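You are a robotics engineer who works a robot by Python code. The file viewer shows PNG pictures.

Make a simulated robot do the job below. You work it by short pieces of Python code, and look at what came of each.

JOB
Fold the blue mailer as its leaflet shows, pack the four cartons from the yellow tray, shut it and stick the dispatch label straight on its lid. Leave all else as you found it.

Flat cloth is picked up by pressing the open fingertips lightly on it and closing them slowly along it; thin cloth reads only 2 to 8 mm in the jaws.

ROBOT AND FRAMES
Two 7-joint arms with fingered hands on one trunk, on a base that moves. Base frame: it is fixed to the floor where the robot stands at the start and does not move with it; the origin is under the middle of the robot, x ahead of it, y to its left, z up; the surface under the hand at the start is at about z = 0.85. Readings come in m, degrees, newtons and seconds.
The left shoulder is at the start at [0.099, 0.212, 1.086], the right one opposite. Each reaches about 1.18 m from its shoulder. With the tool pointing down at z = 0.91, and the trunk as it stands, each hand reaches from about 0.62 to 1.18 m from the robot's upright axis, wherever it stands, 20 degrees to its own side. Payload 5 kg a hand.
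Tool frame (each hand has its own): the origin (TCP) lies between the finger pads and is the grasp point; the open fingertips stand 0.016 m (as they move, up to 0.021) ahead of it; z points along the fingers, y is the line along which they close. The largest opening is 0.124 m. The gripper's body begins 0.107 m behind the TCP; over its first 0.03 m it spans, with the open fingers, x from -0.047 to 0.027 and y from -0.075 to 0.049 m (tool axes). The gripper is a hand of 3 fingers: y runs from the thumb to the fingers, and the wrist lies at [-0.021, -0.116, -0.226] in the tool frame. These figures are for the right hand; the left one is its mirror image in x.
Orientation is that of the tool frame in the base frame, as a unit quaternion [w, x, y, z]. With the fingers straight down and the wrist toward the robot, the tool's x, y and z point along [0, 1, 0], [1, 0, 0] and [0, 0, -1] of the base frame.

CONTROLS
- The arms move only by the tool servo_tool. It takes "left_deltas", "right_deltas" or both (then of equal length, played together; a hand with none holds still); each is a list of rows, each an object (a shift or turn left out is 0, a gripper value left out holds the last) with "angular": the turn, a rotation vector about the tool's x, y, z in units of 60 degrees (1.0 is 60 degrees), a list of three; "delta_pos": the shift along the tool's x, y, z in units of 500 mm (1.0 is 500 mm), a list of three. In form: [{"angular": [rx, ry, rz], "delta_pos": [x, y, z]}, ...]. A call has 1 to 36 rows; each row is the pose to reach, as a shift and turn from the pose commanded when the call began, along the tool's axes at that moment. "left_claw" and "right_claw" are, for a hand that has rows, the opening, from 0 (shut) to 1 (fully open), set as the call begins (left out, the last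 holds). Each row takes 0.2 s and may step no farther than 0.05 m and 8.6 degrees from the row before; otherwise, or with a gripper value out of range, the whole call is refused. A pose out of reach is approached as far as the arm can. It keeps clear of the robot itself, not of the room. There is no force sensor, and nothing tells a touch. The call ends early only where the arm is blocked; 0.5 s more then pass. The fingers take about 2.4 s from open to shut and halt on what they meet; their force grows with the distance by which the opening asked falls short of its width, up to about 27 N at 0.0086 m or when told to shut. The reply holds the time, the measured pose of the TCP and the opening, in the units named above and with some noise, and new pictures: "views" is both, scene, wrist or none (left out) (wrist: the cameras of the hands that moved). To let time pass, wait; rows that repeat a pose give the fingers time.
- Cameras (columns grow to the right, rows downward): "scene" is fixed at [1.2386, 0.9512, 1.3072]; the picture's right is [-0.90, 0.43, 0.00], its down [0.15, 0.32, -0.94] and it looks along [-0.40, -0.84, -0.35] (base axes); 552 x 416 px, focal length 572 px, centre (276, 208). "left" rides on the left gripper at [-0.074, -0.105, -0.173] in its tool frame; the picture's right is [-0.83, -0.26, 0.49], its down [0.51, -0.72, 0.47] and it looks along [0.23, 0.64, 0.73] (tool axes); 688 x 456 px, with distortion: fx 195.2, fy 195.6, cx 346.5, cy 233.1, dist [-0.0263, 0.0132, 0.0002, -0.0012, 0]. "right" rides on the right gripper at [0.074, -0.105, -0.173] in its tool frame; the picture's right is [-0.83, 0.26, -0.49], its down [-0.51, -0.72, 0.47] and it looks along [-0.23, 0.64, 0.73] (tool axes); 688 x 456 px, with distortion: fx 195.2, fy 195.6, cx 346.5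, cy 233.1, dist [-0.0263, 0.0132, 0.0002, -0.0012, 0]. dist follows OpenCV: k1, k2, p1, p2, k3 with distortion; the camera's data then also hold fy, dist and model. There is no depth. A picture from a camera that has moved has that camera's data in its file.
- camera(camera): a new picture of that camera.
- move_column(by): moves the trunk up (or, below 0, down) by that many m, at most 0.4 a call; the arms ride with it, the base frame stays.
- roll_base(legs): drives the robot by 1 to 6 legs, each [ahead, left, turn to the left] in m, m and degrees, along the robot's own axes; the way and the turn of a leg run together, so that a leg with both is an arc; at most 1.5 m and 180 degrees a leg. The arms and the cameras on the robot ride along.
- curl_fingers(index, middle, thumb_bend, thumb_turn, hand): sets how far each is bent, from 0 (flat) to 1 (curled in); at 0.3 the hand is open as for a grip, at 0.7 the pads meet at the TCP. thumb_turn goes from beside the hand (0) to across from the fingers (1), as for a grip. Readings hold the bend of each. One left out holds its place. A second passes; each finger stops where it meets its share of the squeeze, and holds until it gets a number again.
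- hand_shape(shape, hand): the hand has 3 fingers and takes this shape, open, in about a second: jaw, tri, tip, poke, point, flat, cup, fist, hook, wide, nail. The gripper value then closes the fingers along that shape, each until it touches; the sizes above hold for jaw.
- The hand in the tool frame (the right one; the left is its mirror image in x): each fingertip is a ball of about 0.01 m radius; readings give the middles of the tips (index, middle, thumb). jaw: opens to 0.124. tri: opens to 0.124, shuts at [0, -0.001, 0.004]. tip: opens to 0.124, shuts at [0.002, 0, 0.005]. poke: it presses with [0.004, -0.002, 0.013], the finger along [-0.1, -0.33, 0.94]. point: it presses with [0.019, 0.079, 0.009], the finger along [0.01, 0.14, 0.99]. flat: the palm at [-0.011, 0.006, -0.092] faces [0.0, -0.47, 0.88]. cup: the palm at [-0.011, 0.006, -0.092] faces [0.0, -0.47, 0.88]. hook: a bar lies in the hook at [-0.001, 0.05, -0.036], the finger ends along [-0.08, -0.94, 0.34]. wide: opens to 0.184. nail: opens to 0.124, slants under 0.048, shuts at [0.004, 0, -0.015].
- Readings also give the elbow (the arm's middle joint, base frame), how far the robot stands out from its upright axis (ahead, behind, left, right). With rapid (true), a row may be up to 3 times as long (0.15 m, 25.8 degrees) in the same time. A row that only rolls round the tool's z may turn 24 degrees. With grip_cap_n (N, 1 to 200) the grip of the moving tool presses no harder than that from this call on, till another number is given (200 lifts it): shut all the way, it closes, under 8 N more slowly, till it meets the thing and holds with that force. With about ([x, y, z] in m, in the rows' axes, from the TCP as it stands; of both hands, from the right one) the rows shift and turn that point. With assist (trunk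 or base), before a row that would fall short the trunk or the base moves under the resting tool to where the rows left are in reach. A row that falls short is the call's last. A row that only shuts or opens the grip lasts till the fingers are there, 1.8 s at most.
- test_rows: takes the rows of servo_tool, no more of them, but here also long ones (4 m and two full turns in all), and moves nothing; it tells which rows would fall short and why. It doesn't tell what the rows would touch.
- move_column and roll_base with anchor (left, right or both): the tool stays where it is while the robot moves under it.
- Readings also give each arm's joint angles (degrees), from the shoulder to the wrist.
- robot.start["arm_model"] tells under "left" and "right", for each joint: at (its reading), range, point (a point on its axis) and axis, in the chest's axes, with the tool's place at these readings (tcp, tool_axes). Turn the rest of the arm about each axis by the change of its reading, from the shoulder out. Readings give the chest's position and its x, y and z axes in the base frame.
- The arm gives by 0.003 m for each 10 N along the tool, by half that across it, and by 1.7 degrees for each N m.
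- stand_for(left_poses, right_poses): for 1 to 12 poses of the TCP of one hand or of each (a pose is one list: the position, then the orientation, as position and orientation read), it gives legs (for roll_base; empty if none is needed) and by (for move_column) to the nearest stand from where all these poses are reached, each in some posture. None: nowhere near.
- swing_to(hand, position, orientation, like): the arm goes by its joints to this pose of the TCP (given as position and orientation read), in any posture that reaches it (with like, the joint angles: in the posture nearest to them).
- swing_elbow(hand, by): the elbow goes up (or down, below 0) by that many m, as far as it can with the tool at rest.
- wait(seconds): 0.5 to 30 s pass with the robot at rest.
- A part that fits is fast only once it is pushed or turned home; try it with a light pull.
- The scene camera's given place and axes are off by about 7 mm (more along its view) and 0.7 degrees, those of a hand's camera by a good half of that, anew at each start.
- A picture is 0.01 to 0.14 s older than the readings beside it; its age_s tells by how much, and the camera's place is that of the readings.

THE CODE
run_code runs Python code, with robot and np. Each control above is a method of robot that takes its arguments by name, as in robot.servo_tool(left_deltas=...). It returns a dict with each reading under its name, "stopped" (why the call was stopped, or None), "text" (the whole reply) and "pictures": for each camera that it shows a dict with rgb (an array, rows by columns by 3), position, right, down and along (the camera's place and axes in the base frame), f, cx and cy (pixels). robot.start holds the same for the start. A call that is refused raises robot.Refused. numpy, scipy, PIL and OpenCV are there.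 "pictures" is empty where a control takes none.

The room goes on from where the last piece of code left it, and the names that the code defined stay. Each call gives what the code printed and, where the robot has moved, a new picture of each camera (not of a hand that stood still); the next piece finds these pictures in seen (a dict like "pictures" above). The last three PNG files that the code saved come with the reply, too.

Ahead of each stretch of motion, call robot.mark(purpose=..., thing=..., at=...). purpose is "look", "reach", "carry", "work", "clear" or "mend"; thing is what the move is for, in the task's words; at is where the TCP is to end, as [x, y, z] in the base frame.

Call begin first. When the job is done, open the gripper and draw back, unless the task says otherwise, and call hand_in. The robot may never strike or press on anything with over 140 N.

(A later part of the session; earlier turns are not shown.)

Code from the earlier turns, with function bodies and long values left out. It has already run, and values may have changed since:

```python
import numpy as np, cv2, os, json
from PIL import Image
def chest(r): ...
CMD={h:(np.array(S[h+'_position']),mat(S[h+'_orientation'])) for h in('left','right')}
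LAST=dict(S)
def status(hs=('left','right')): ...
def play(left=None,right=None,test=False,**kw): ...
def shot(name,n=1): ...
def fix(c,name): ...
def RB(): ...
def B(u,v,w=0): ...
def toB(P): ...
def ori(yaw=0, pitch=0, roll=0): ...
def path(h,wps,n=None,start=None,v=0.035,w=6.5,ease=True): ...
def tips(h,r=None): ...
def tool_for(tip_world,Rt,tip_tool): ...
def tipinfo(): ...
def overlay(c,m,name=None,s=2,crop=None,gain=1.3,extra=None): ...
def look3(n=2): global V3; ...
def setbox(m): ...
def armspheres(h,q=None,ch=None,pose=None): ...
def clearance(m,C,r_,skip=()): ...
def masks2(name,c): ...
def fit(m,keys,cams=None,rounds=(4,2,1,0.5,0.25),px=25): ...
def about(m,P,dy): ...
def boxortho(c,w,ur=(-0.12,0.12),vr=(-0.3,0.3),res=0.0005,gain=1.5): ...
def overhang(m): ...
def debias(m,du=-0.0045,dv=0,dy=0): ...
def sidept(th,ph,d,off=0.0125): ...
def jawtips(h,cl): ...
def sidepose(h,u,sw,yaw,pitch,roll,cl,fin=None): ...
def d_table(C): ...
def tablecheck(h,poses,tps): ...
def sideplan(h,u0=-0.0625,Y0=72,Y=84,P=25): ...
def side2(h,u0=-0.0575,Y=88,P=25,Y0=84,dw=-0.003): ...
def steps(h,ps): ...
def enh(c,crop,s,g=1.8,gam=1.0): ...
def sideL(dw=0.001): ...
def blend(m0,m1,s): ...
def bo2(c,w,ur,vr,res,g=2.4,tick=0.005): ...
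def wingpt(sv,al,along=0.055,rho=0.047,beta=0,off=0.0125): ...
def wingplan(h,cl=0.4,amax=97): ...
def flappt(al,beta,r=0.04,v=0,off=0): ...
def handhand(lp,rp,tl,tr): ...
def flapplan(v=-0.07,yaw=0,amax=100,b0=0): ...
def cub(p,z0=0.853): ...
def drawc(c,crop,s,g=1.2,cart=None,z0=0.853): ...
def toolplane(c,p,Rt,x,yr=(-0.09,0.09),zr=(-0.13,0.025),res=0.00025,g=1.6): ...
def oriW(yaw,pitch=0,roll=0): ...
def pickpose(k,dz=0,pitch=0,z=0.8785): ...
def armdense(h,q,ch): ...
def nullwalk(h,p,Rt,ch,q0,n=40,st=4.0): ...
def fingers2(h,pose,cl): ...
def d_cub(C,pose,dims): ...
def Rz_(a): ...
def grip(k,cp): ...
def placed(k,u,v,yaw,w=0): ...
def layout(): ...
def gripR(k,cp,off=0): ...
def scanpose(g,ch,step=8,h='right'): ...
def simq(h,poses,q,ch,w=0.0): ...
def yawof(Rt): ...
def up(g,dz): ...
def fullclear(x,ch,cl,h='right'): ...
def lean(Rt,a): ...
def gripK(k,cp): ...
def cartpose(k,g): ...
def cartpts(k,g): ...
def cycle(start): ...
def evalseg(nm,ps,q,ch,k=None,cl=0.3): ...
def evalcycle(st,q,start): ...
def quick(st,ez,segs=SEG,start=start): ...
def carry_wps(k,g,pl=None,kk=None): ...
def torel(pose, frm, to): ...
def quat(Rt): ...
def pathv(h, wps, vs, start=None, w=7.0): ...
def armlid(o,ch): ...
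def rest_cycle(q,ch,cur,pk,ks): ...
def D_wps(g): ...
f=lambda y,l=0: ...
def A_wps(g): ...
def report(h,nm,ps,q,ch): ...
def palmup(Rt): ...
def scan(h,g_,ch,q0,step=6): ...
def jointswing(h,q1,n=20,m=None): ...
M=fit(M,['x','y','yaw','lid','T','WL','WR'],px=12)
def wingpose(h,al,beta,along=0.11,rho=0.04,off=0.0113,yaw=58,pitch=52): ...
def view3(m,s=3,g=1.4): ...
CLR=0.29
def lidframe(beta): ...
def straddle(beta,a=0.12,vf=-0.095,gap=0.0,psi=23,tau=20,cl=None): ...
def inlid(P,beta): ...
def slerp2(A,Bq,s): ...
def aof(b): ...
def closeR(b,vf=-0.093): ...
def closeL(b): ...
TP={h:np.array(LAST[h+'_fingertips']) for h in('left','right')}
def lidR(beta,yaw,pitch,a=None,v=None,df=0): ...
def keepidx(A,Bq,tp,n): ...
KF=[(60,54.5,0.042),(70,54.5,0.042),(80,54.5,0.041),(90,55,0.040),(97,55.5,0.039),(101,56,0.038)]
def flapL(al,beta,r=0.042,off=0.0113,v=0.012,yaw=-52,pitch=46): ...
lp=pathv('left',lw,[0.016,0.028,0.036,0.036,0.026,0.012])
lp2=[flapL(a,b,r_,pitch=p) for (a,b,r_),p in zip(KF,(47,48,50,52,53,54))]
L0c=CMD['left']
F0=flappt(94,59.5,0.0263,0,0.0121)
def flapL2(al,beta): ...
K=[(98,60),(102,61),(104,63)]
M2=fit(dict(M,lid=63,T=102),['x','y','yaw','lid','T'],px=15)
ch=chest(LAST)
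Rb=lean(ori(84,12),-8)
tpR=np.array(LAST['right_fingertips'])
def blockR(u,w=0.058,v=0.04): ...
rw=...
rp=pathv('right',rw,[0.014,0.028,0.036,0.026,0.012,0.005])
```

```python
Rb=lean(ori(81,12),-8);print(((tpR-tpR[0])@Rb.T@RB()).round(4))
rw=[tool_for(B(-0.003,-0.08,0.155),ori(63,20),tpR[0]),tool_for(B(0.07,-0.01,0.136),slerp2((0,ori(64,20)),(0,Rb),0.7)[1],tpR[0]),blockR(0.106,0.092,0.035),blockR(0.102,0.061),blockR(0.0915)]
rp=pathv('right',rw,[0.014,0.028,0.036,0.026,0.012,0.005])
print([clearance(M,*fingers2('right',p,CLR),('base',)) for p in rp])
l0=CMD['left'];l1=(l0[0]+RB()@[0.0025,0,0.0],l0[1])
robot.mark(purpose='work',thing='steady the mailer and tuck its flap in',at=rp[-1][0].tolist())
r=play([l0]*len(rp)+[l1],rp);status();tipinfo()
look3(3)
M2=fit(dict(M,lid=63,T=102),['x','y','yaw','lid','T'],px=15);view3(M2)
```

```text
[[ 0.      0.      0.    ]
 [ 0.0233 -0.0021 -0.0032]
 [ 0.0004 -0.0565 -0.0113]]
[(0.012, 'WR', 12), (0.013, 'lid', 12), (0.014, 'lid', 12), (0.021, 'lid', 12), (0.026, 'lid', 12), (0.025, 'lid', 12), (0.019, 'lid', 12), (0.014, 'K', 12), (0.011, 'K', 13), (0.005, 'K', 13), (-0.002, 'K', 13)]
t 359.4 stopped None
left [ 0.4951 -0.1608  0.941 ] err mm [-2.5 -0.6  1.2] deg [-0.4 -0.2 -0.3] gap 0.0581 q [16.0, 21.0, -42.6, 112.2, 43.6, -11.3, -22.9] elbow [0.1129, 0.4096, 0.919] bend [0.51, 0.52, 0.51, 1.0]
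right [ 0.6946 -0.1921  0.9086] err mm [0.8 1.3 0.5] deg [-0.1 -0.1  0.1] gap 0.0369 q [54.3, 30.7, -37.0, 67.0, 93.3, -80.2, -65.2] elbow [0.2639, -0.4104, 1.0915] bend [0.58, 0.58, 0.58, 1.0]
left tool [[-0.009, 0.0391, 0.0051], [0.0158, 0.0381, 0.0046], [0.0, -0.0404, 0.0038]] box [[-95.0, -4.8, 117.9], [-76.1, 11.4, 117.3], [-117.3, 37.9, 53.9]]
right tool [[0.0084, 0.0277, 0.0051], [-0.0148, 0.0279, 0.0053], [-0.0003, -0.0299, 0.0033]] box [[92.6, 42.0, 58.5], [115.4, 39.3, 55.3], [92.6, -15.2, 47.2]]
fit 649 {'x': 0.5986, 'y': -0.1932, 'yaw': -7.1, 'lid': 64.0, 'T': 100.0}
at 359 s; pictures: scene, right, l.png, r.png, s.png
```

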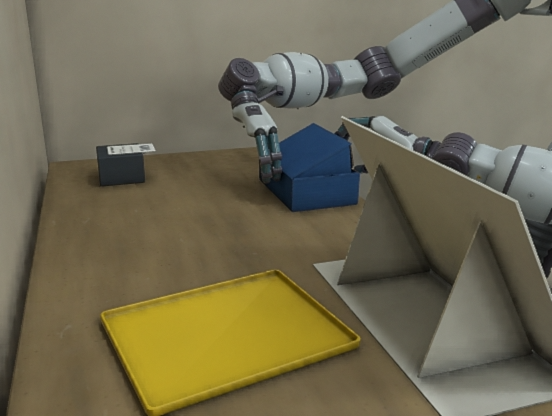

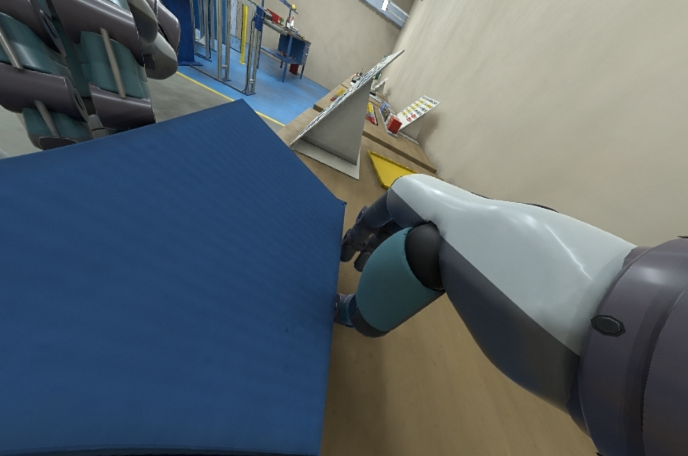

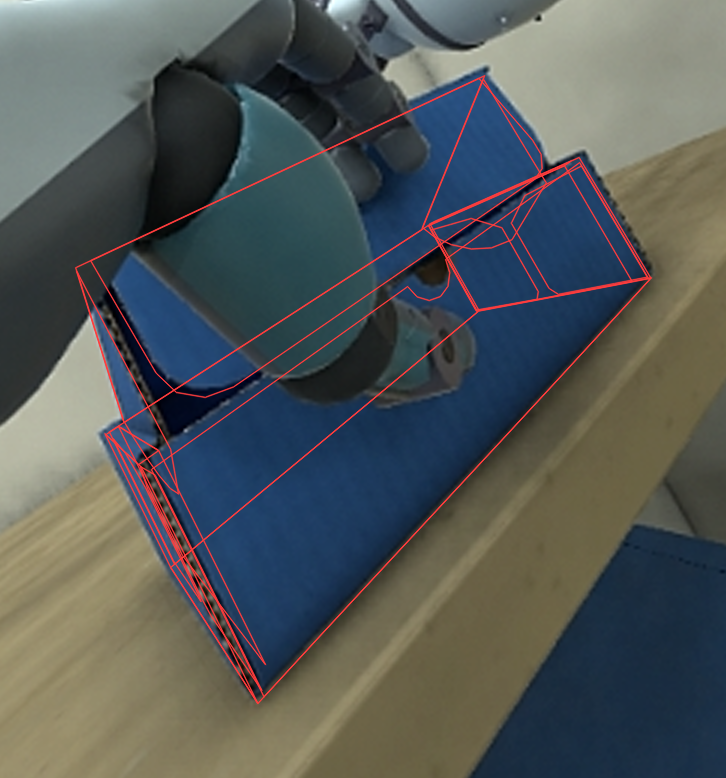

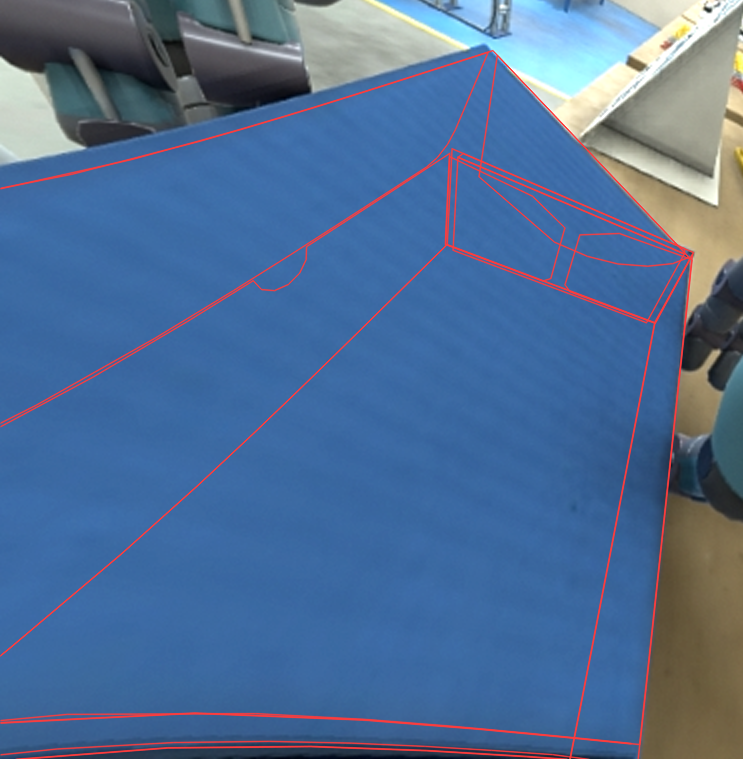

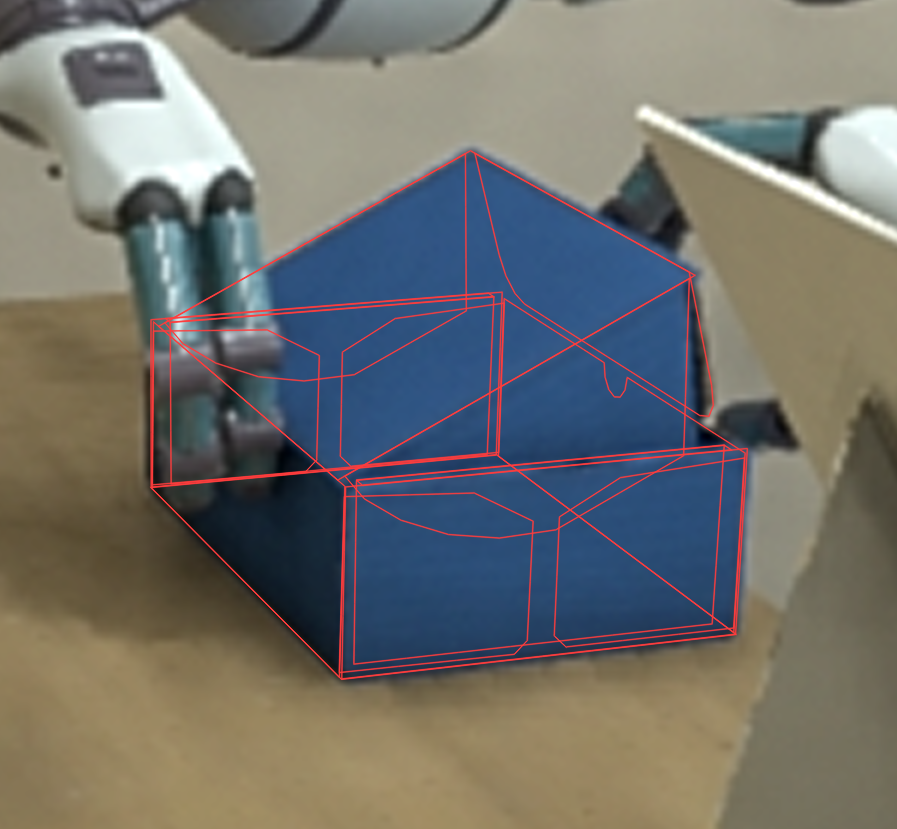

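```python
M.update(x=0.5983,y=-0.1935,yaw=-6.9,lid=64,T=99.5);setbox(M);SA=fix(shot('scene',6),'scene');LA=V3['left']
l0=CMD['left'];l1=(l0[0]+RB()@[0.003,0,-0.001],l0[1])
r=play([l1]);status();tipinfo()
look3(4)
M2=fit(dict(M,lid=64,T=103),['x','y','yaw','lid','T'],px=15)
a=enh(SA,(330,135,375,190),14,2.0);b=enh(V3['scene'],(330,135,375,190),14,2.0)
c_=overlay(V3['scene'],M2,None,14,(330,135,375,190),2.0)
Image.fromarray(np.hstack([a,b,c_])).save('a.png')
Image.fromarray(np.hstack([enh(LA,(235,230,435,400),4,2.0),enh(V3['left'],(235,230,435,400),4,2.0)])).save('b.png')
```

```text
t 360.1 stopped None
left [ 0.4981 -0.1611  0.9394] err mm [-2.4 -0.6  0.6] deg [-0.4 -0.2 -0.5] gap 0.0579 q [16.5, 21.2, -42.9, 111.8, 43.9, -10.8, -22.8] elbow [0.1139, 0.4104, 0.9203] bend [0.51, 0.52, 0.51, 1.0]
right [ 0.6944 -0.1921  0.9087] err mm [0.6 1.3 0.6] deg [ 0.  -0.1  0.2] gap 0.0352 q [54.3, 30.7, -37.0, 67.0, 93.3, -80.2, -65.2] elbow [0.2642, -0.4114, 1.0919] bend [0.58, 0.58, 0.59, 1.0]
left tool [[-0.009, 0.0391, 0.0051], [0.0158, 0.0381, 0.0046], [0.0, -0.0404, 0.0038]] box [[-93.5, -6.5, 116.3], [-74.8, 9.8, 115.7], [-116.2, 36.0, 52.3]]
right tool [[0.0084, 0.0277, 0.0051], [-0.0148, 0.0279, 0.0053], [-0.0001, -0.0288, 0.0042]] box [[90.3, 41.8, 58.7], [113.2, 39.4, 55.4], [90.8, -14.0, 46.6]]
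fit 650 {'x': 0.5983, 'y': -0.1933, 'yaw': -6.9, 'lid': 64.0, 'T': 105.5}
at 360 s; pictures: scene, a.png, b.png
```

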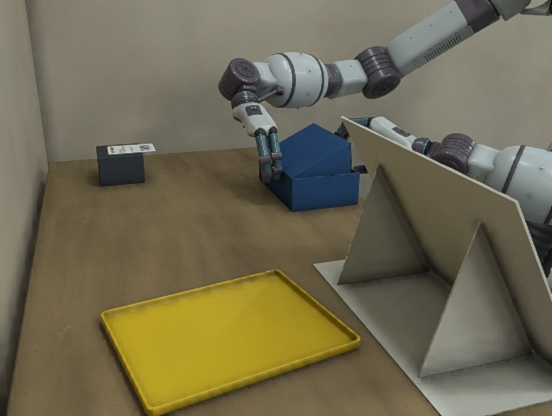

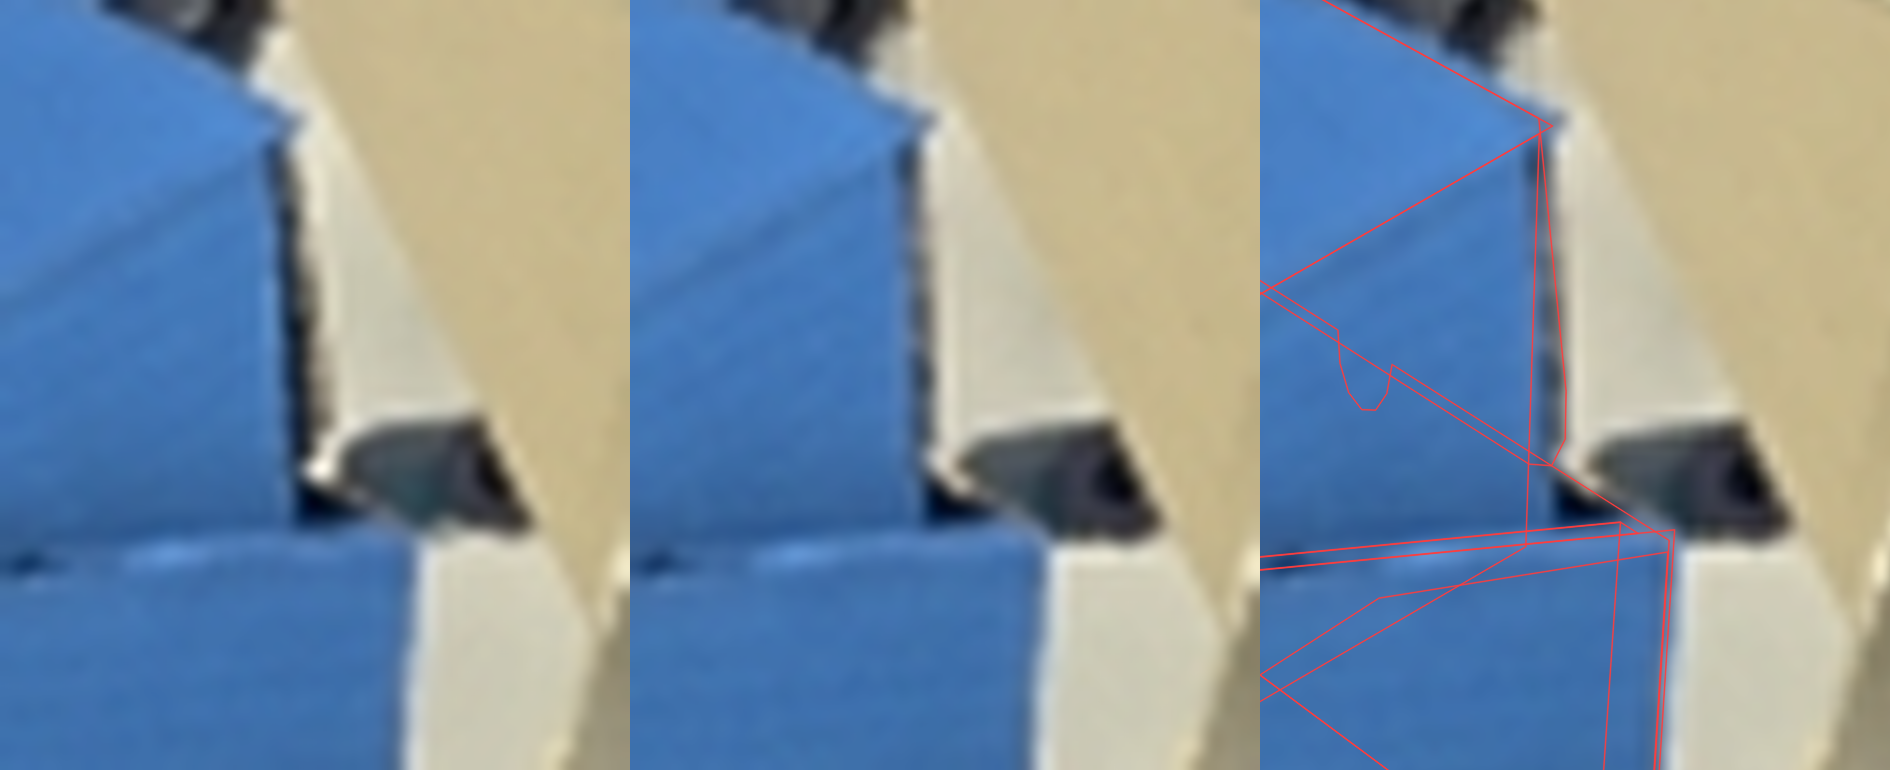

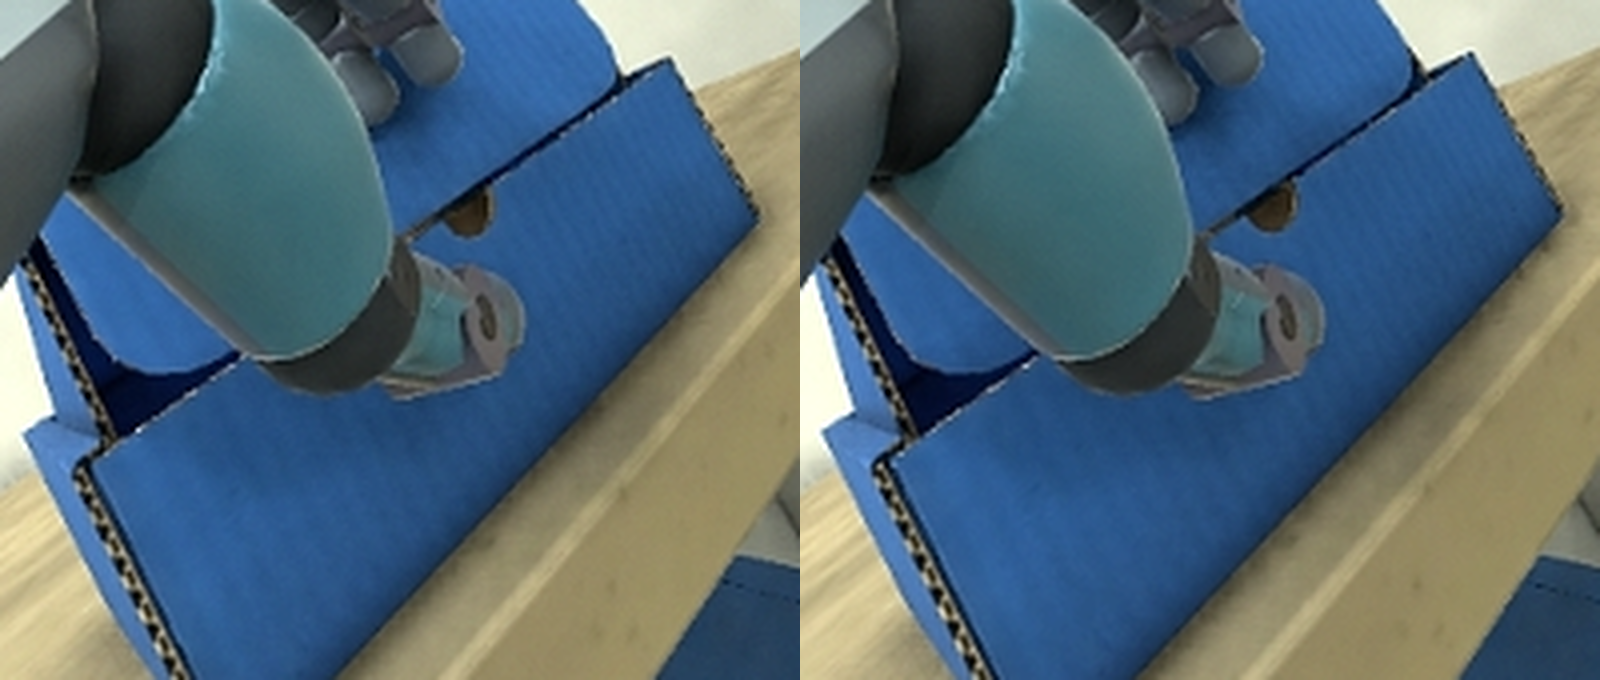

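```python
M.update(x=0.5983,y=-0.1934,yaw=-6.9,lid=64,T=105);setbox(M)
L0c=CMD['left'];F0=flappt(105,64,0.028,0,0.0115)
def flapL2(al,beta): return (L0c[0]+flappt(al,beta,0.028,0,0.0115)-F0,L0c[1])
K=[(105,65.5),(105,67.5),(104,69.5),(102,71.5),(100,73)]
print([toB(flappt(a,b,0.028,0,0.0115)).round(4).tolist() for a,b in K])
r=play([flapL2(a,b) for a,b in K]);status();tipinfo()
look3(3)
M2=fit(dict(M,lid=72,T=100),['x','y','yaw','lid'],px=15);view3(M2)
```

```text
[[-0.0754, 0.0, 0.1117], [-0.0767, 0.0, 0.1063], [-0.0782, -0.0, 0.101], [-0.08, -0.0, 0.096], [-0.0814, 0.0, 0.0923]]
t 361.6 stopped None
left [ 0.4927 -0.1614  0.9167] err mm [-0.9 -1.7  1.4] deg [-0.3 -0.2 -0.2] gap 0.0579 q [16.5, 22.2, -44.9, 109.9, 44.3, -7.6, -23.3] elbow [0.1139, 0.416, 0.9221] bend [0.51, 0.51, 0.51, 1.0]
right [ 0.6948 -0.192   0.9085] err mm [1.  1.4 0.4] deg [ 0.  -0.1  0.2] gap 0.0365 q [54.3, 30.7, -37.0, 67.0, 93.3, -80.2, -65.2] elbow [0.2642, -0.4114, 1.0919] bend [0.58, 0.58, 0.58, 1.0]
left tool [[-0.009, 0.0391, 0.0051], [0.0166, 0.0393, 0.0051], [0.0, -0.0404, 0.0038]] box [[-98.7, -7.5, 93.5], [-78.7, 8.5, 93.7], [-121.6, 35.0, 29.7]]
right tool [[0.0084, 0.0277, 0.0051], [-0.0148, 0.0279, 0.0053], [-0.0006, -0.0286, 0.0035]] box [[90.7, 41.9, 58.5], [113.6, 39.5, 55.2], [91.8, -14.0, 47.0]]
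fit 662 {'x': 0.5981, 'y': -0.1934, 'yaw': -6.9, 'lid': 64.0}
at 362 s; pictures: scene, left, l.png, r.png, s.png
```

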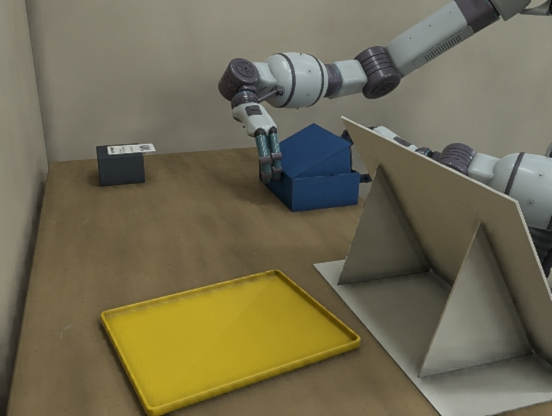

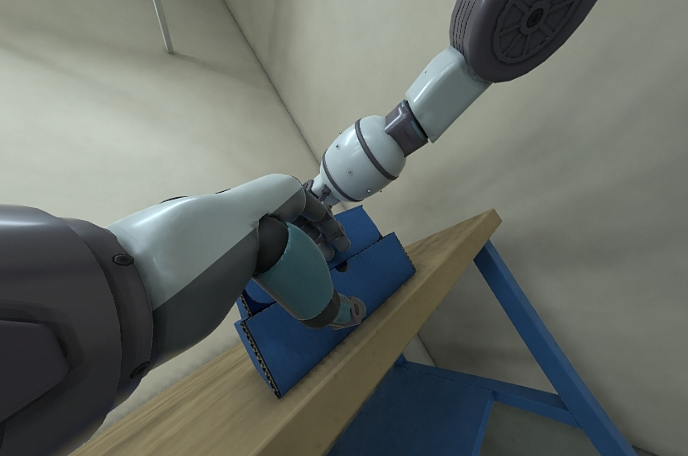

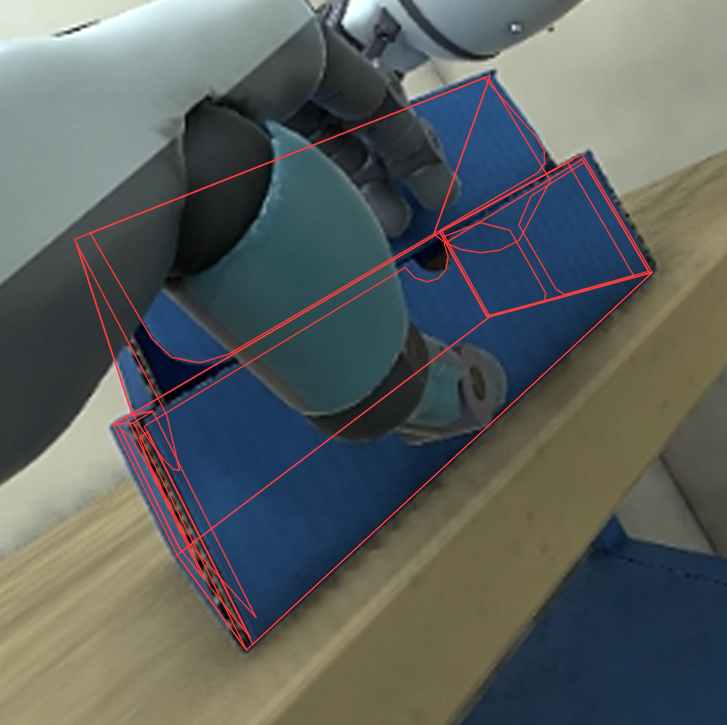

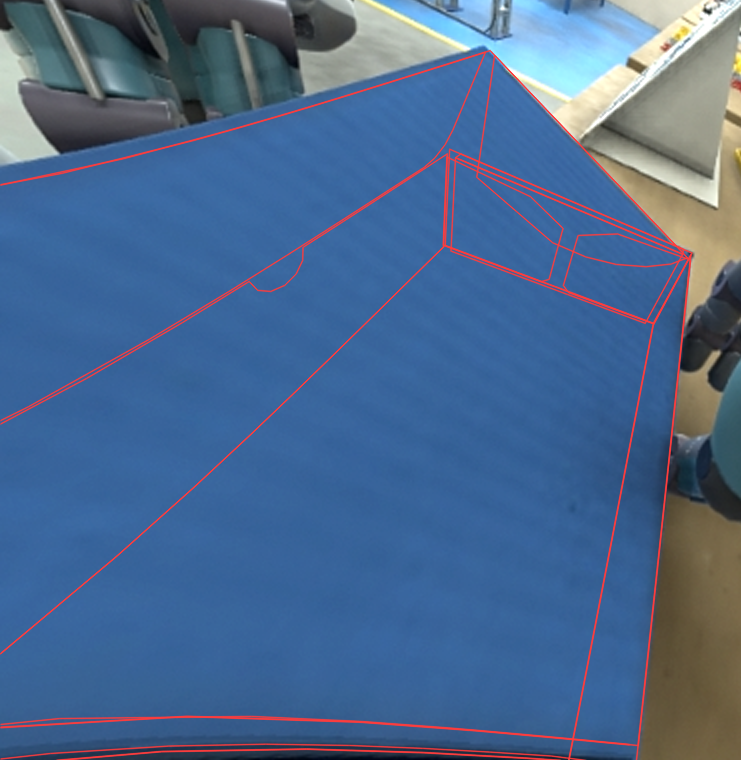

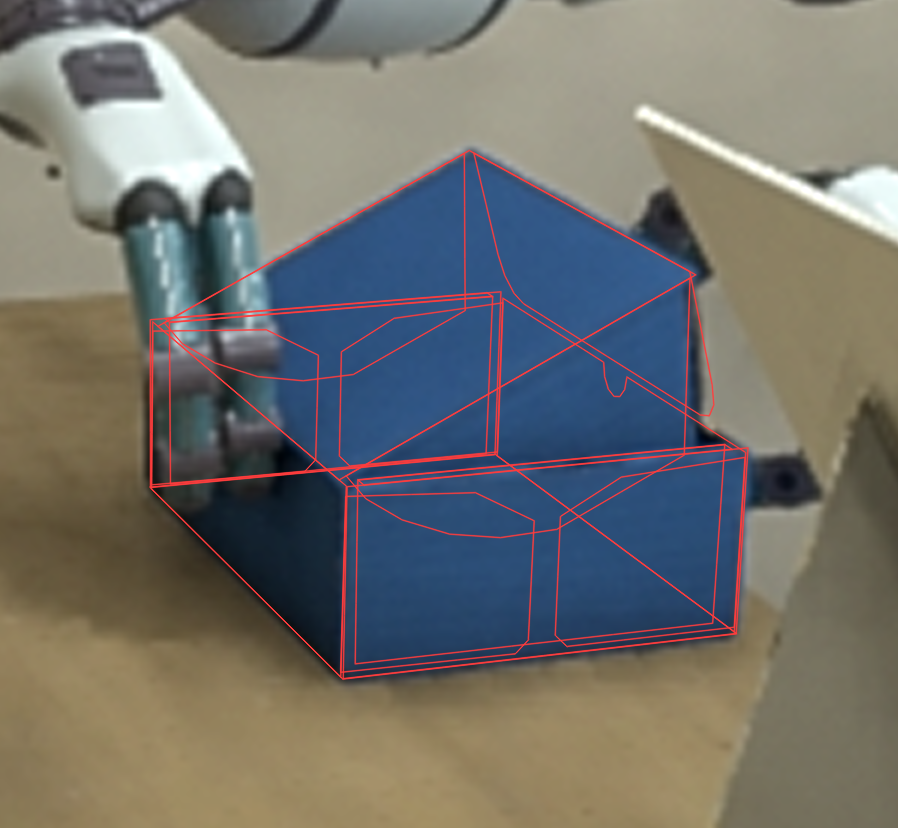

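```python
ch=chest(LAST);M.update(x=0.5982,lid=64,T=105.5);setbox(M)
tpR=np.array([[0.0084,0.0277,0.0051],[-0.0148,0.0279,0.0053],[-0.0003,-0.0294,0.0035]])
Rp=lean(ori(81,1.5),-4);print(((tpR-tpR[0])@Rp.T@RB()).round(4))
def pressR(beta,a=0.118,v=0.012,gap=0.0):
    o,e1,e2,ev=lidframe(beta);return tool_for(o+a*e1-(0.0105+gap)*e2+v*ev,Rp,tpR[0])
rw=[blockR(0.098,0.085,0.038),tool_for(B(0.075,0.03,0.125),Rp,tpR[0]),tool_for(B(0.02,0.018,0.15),Rp,tpR[0]),pressR(64,gap=0.008),pressR(66),pressR(69.5)]
rp=pathv('right',rw,[0.014,0.028,0.032,0.026,0.012,0.007,0.006])
report('right','press',rp+[pressR(b) for b in(75,80,85,91)],LAST['right_joint angles'],ch)
print([clearance(M,*fingers2('right',p,CLR),('base',)) for p in rp])
def hh(lp_,rp_,cl,cr):
    out=[]
    for a,b in zip(lp_,rp_):
        C1,r1=armspheres('left',None,None,a);C2,r2=fingers2('left',a,cl);CL_=np.r_[C1[8:],C2];rL=np.r_[r1[8:],r2]
        C1,r1=armspheres('right',None,None,b);C2,r2=fingers2('right',b,cr);CR_=np.r_[C1[8:],C2];rR=np.r_[r1[8:],r2]
        D=np.linalg.norm(CL_[:,None]-CR_[None],axis=2)-rL[:,None]-rR[None];i,j=np.unravel_index(D.argmin(),D.shape);out.append((round(float(D.min()),3),int(i),int(j)))
    print('hh',out)
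hh([CMD['left']]*len(rp),rp,0.46,CLR)
```

```text
[[ 0.      0.      0.    ]
 [ 0.0229 -0.0034 -0.0018]
 [-0.0003 -0.0578 -0.0005]]
  right press 15 mg 32 err 0.0 easel 0.322 wall 0.236 table 0.14 [ 45.  46. -38.  98.  87. -77. -47.] [ 0.16 -0.5   1.1 ] dq 6.0
[(0.004, 'K', 0), (0.009, 'K', 12), (0.023, 'lid', 12), (0.033, 'lid', 12), (0.036, 'lid', 12), (0.032, 'lid', 12), (0.021, 'lid', 12), (0.011, 'lid', 12), (0.001, 'lid', 12), (-0.006, 'lid', 12), (-0.01, 'lid', 0)]
hh [(0.158, 15, 9), (0.157, 15, 9), (0.146, 16, 9), (0.13, 16, 9), (0.109, 16, 9), (0.087, 16, 9), (0.067, 16, 9), (0.051, 16, 9), (0.042, 16, 9), (0.036, 16, 9), (0.032, 16, 9)]
at 362 s; pictures: none, as the robot has not moved
```

```python
robot.mark(purpose='work',thing='press the mailer lid shut',at=pressR(91)[0].tolist())
r=play(None,rp);status();tipinfo()
look3(3)
M2=fit(dict(M,lid=69,T=104),['x','y','yaw','lid'],px=15);view3(M2)
```

```text
t 364.2 stopped None
left [ 0.4924 -0.1616  0.9153] err mm [-1.2 -1.9 -0. ] deg [-0.2 -0.1 -0.1] gap 0.0576 q [16.3, 22.2, -44.9, 109.8, 44.3, -7.7, -23.2] elbow [0.1136, 0.4189, 0.9224] bend [0.51, 0.53, 0.51, 1.0]
right [ 0.5742 -0.207   0.9815] err mm [0.2 0.4 0.8] deg [-0.1 -0.1  0.1] gap 0.0356 q [48.0, 45.4, -37.1, 98.6, 87.9, -79.7, -45.2] elbow [0.178, -0.5016, 1.1099] bend [0.58, 0.58, 0.59, 1.0]
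left tool [[-0.009, 0.0391, 0.0051], [0.0157, 0.0373, 0.0042], [0.0, -0.0404, 0.0038]] box [[-98.8, -7.7, 92.1], [-80.8, 9.2, 91.1], [-121.8, 34.8, 28.3]]
right tool [[0.0084, 0.0277, 0.0051], [-0.0148, 0.0279, 0.0053], [-0.001, -0.0286, 0.0037]] box [[-26.5, 12.4, 125.7], [-3.6, 9.1, 123.9], [-25.9, -44.7, 125.0]]
fit 1014 {'x': 0.5979, 'y': -0.1971, 'yaw': -6.3, 'lid': 70.5}
at 364 s; pictures: scene, right, l.png, r.png, s.png
```

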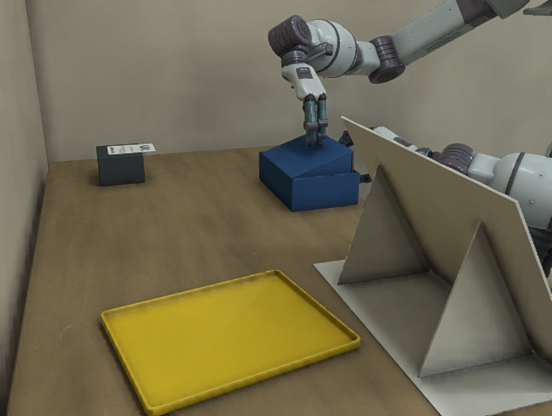

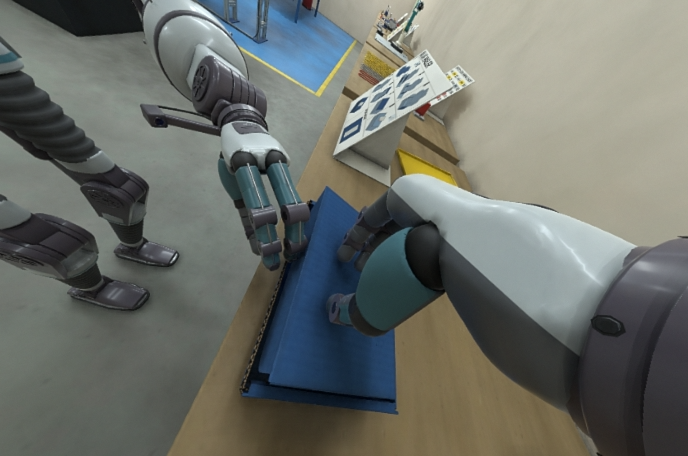

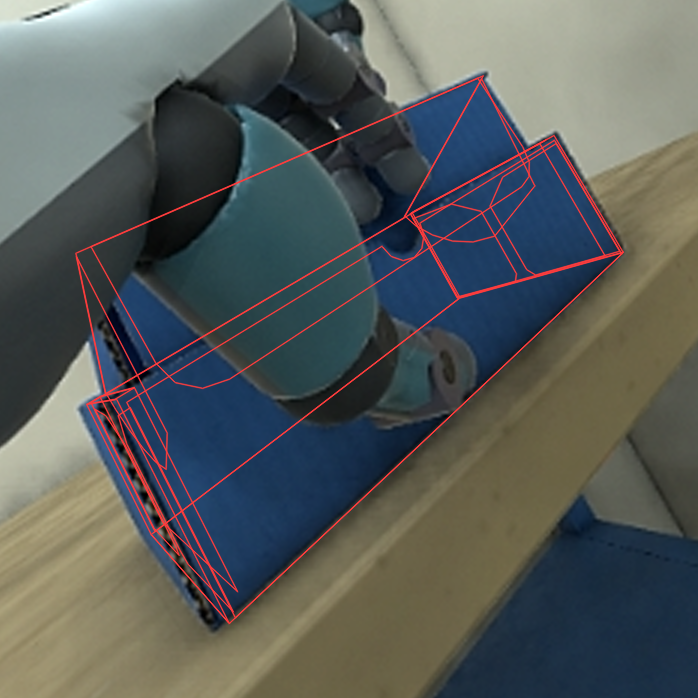

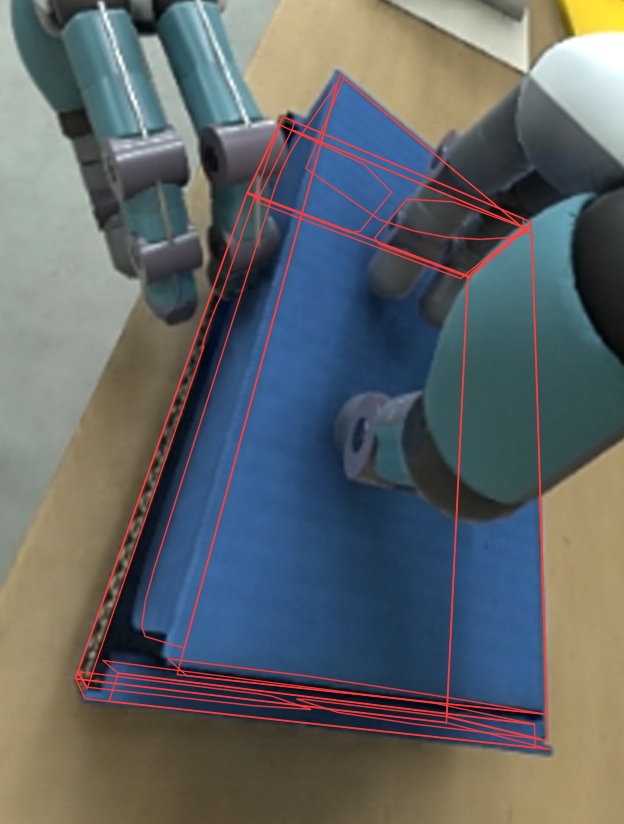

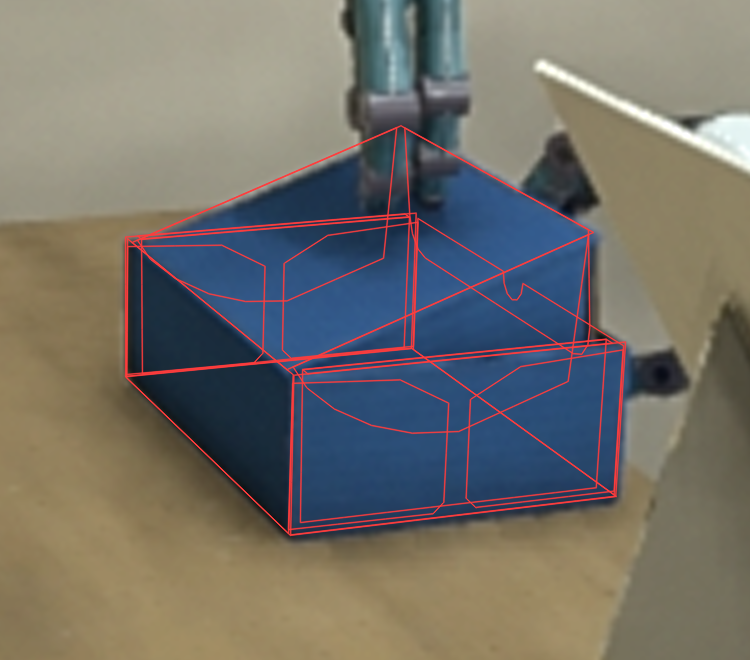

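```python
M.update(x=0.598,y=-0.195,yaw=-6.6,lid=70,T=100);setbox(M)
def pressR(beta,a=0.118,v=0.012,gap=0.0,ln=-4):
    o,e1,e2,ev=lidframe(beta);return tool_for(o+a*e1-(0.0105+gap)*e2+v*ev,lean(ori(81,1.5),ln),tpR[0])
K=[(72,0.119,-4),(75.5,0.121,-3),(79.5,0.123,-2),(83.5,0.125,-1),(86.5,0.126,0),(89,0.127,0.5),(90.5,0.128,1),(91.5,0.128,1)]
rp=[pressR(b,a,0.0135,ln=l) for b,a,l in K]
l0=CMD['left'];LW=(B(-0.085,0.19,0.16),ori(-58,36))
lp=path('left',[(l0[0]+RB()@[-0.018,0.008,0.012],l0[1]),(B(-0.125,0.10,0.125),ori(-54,46)),LW],n=len(rp))
o=report('left','away',lp,LAST['left_joint angles'],chest(LAST));print([x[0].round().tolist() for x in o]);steps('left',lp)
print([clearance(dict(M,lid=k[0],T=95),*fingers2('left',p,0.46),('base',)) for p,k in zip(lp,K)]);hh(lp,rp,0.46,CLR)
```

```text
left away 8 mg 20 err 0.0 easel 0.186 wall 0.717 table 0.109 [ 26.  41. -34. 122.  63. -36. -17.] [0.19 0.55 1.02] dq 6.0
[[14.0, 22.0, -43.0, 113.0, 43.0, -10.0, -23.0], [13.0, 23.0, -41.0, 116.0, 43.0, -14.0, -22.0], [14.0, 25.0, -38.0, 119.0, 44.0, -20.0, -20.0], [15.0, 28.0, -36.0, 123.0, 46.0, -26.0, -18.0], [18.0, 32.0, -34.0, 124.0, 50.0, -30.0, -16.0], [21.0, 36.0, -34.0, 124.0, 54.0, -33.0, -15.0], [24.0, 39.0, -34.0, 124.0, 59.0, -34.0, -16.0], [26.0, 41.0, -34.0, 122.0, 63.0, -36.0, -17.0]]
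steps [(0.02, 0.0), (0.019, 1.8), (0.031, 3.0), (0.036, 3.5), (0.033, 3.6), (0.03, 3.1), (0.024, 2.4), (0.02, 1.9)]
[(0.011, 'T', 6), (0.015, 'T', 6), (0.028, 'T', 6), (0.05, 'lid', 6), (0.06, 'SL', 12), (0.074, 'SL', 12), (0.089, 'SL', 12), (0.098, 'PL', 0)]
hh [(0.045, 16, 9), (0.044, 15, 9), (0.041, 16, 12), (0.047, 15, 12), (0.062, 15, 12), (0.077, 10, 13), (0.09, 10, 14), (0.103, 10, 14)]
at 364 s; pictures: none, as the robot has not moved
```

```python
r=play(lp,rp);status();tipinfo()
look3(3)
M2=fit(dict(M,lid=90,T=90,WL=90,WR=90),['x','y','yaw','lid'],px=15);view3(M2)
```

```text
t 366.3 stopped None
left [0.5371 0.0043 1.0119] err mm [ 1.7  0.8 -0.1] deg [-0.4  0.2 -0.2] gap 0.0576 q [26.6, 40.7, -34.0, 122.3, 63.3, -35.9, -17.6] elbow [0.1884, 0.5509, 1.0196] bend [0.51, 0.51, 0.51, 1.0]
right [ 0.553  -0.2048  0.94  ] err mm [0.6 0.3 2.5] deg [0.  0.  0.2] gap 0.0361 q [42.1, 47.5, -36.8, 103.2, 83.8, -73.1, -47.8] elbow [0.141, -0.5098, 1.0972] bend [0.58, 0.58, 0.58, 1.0]
left tool [[-0.009, 0.0391, 0.0051], [0.0145, 0.0388, 0.0043], [0.0, -0.0404, 0.0038]] box [[-72.8, 156.9, 179.0], [-53.2, 169.9, 179.3], [-99.5, 216.7, 133.0]]
right tool [[0.0084, 0.0277, 0.0051], [-0.0148, 0.0279, 0.0053], [0.0004, -0.0289, 0.0037]] box [[-47.5, 13.9, 83.5], [-24.6, 10.5, 83.7], [-48.3, -43.3, 83.5]]
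fit 953 {'x': 0.599, 'y': -0.1983, 'yaw': -7.0, 'lid': 100.0}
at 366 s; pictures: scene, right, left, l.png, r.png, s.png
```

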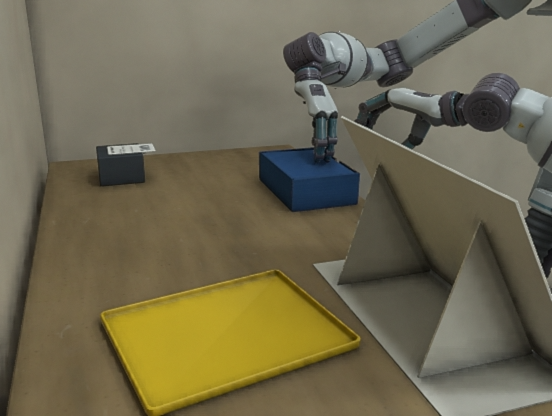

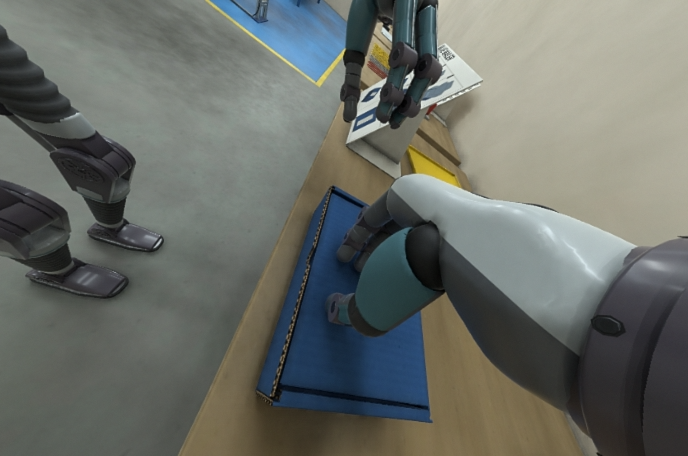

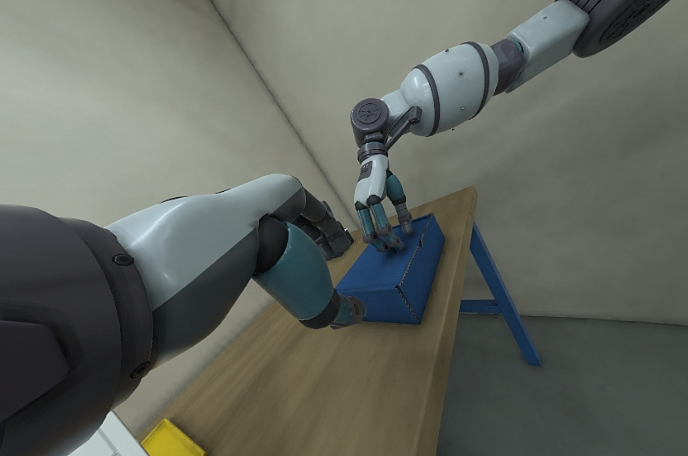

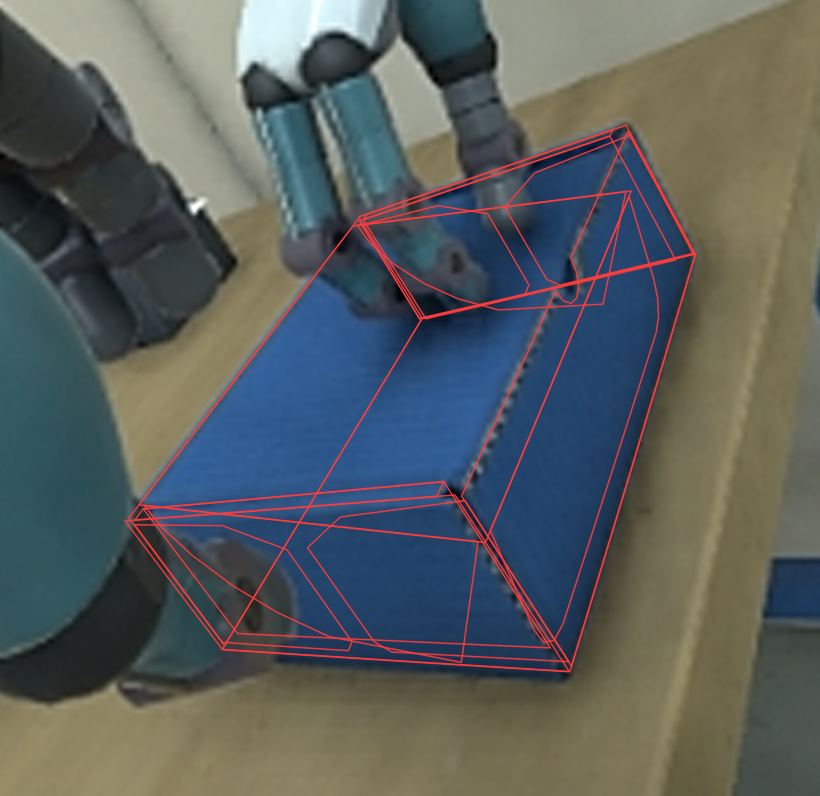

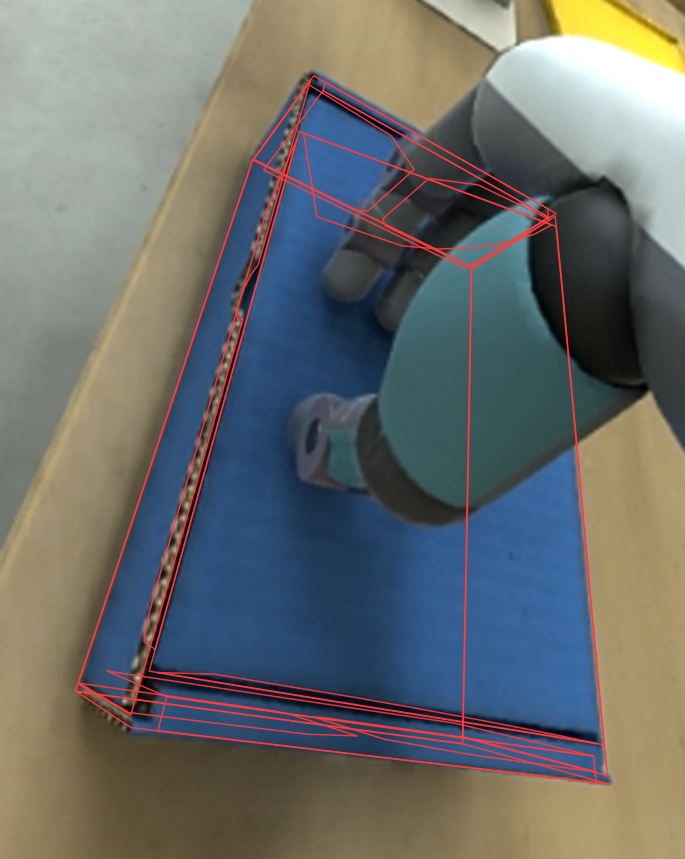

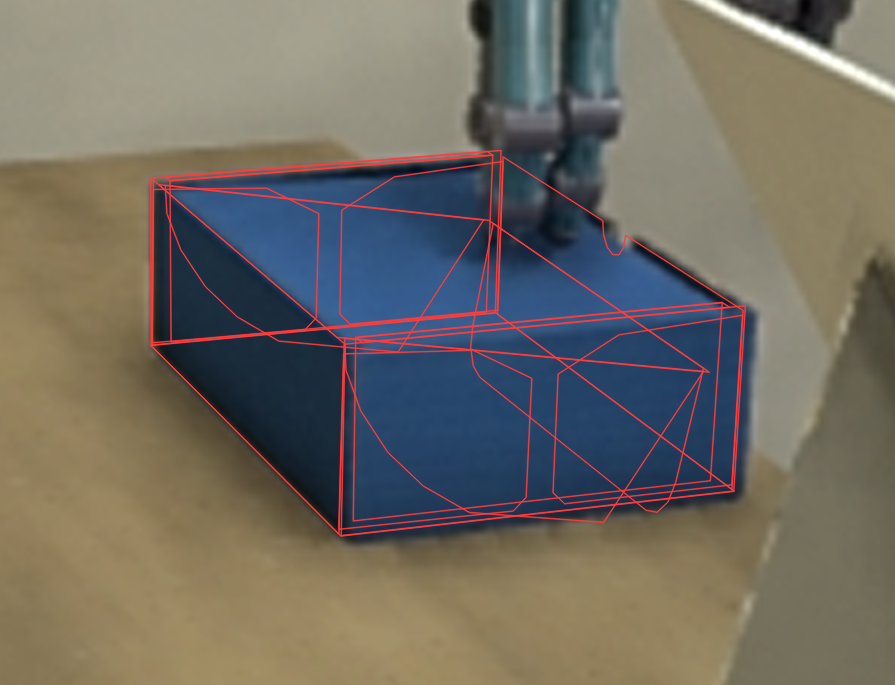

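```python
M.update(x=0.598,y=-0.196,yaw=-6.8,lid=90,T=92,WL=90,WR=90);setbox(M)
c0=CMD['right'];tgt=(B(-0.02,-0.09,0.17),ori(62,14))
robot.mark(purpose='clear',thing='shut mailer',at=tgt[0].tolist())
rp=pathv('right',[up(c0,0.025),tgt],[0.008,0.02,0.028])
r=play(None,rp);status(['right'])
look3(4)
M2=fit(dict(M,lid=85),['x','y','yaw','lid'],px=15);view3(dict(M2,lid=min(M2['lid'],90)))
```

```text
t 368.4 stopped None
right [ 0.5687 -0.2835  1.0199] err mm [ 1.2 -0.5 -2.1] deg [-0.1 -0.1  0.1] gap 0.0352 q [33.9, 56.0, -22.6, 105.9, 91.9, -61.5, -39.7] elbow [0.071, -0.5536, 1.1288] bend [0.58, 0.58, 0.59, 1.0]
fit 478 {'x': 0.5995, 'y': -0.196, 'yaw': -6.8, 'lid': 93.0}
at 368 s; pictures: scene, right, l.png, r.png, s.png
```

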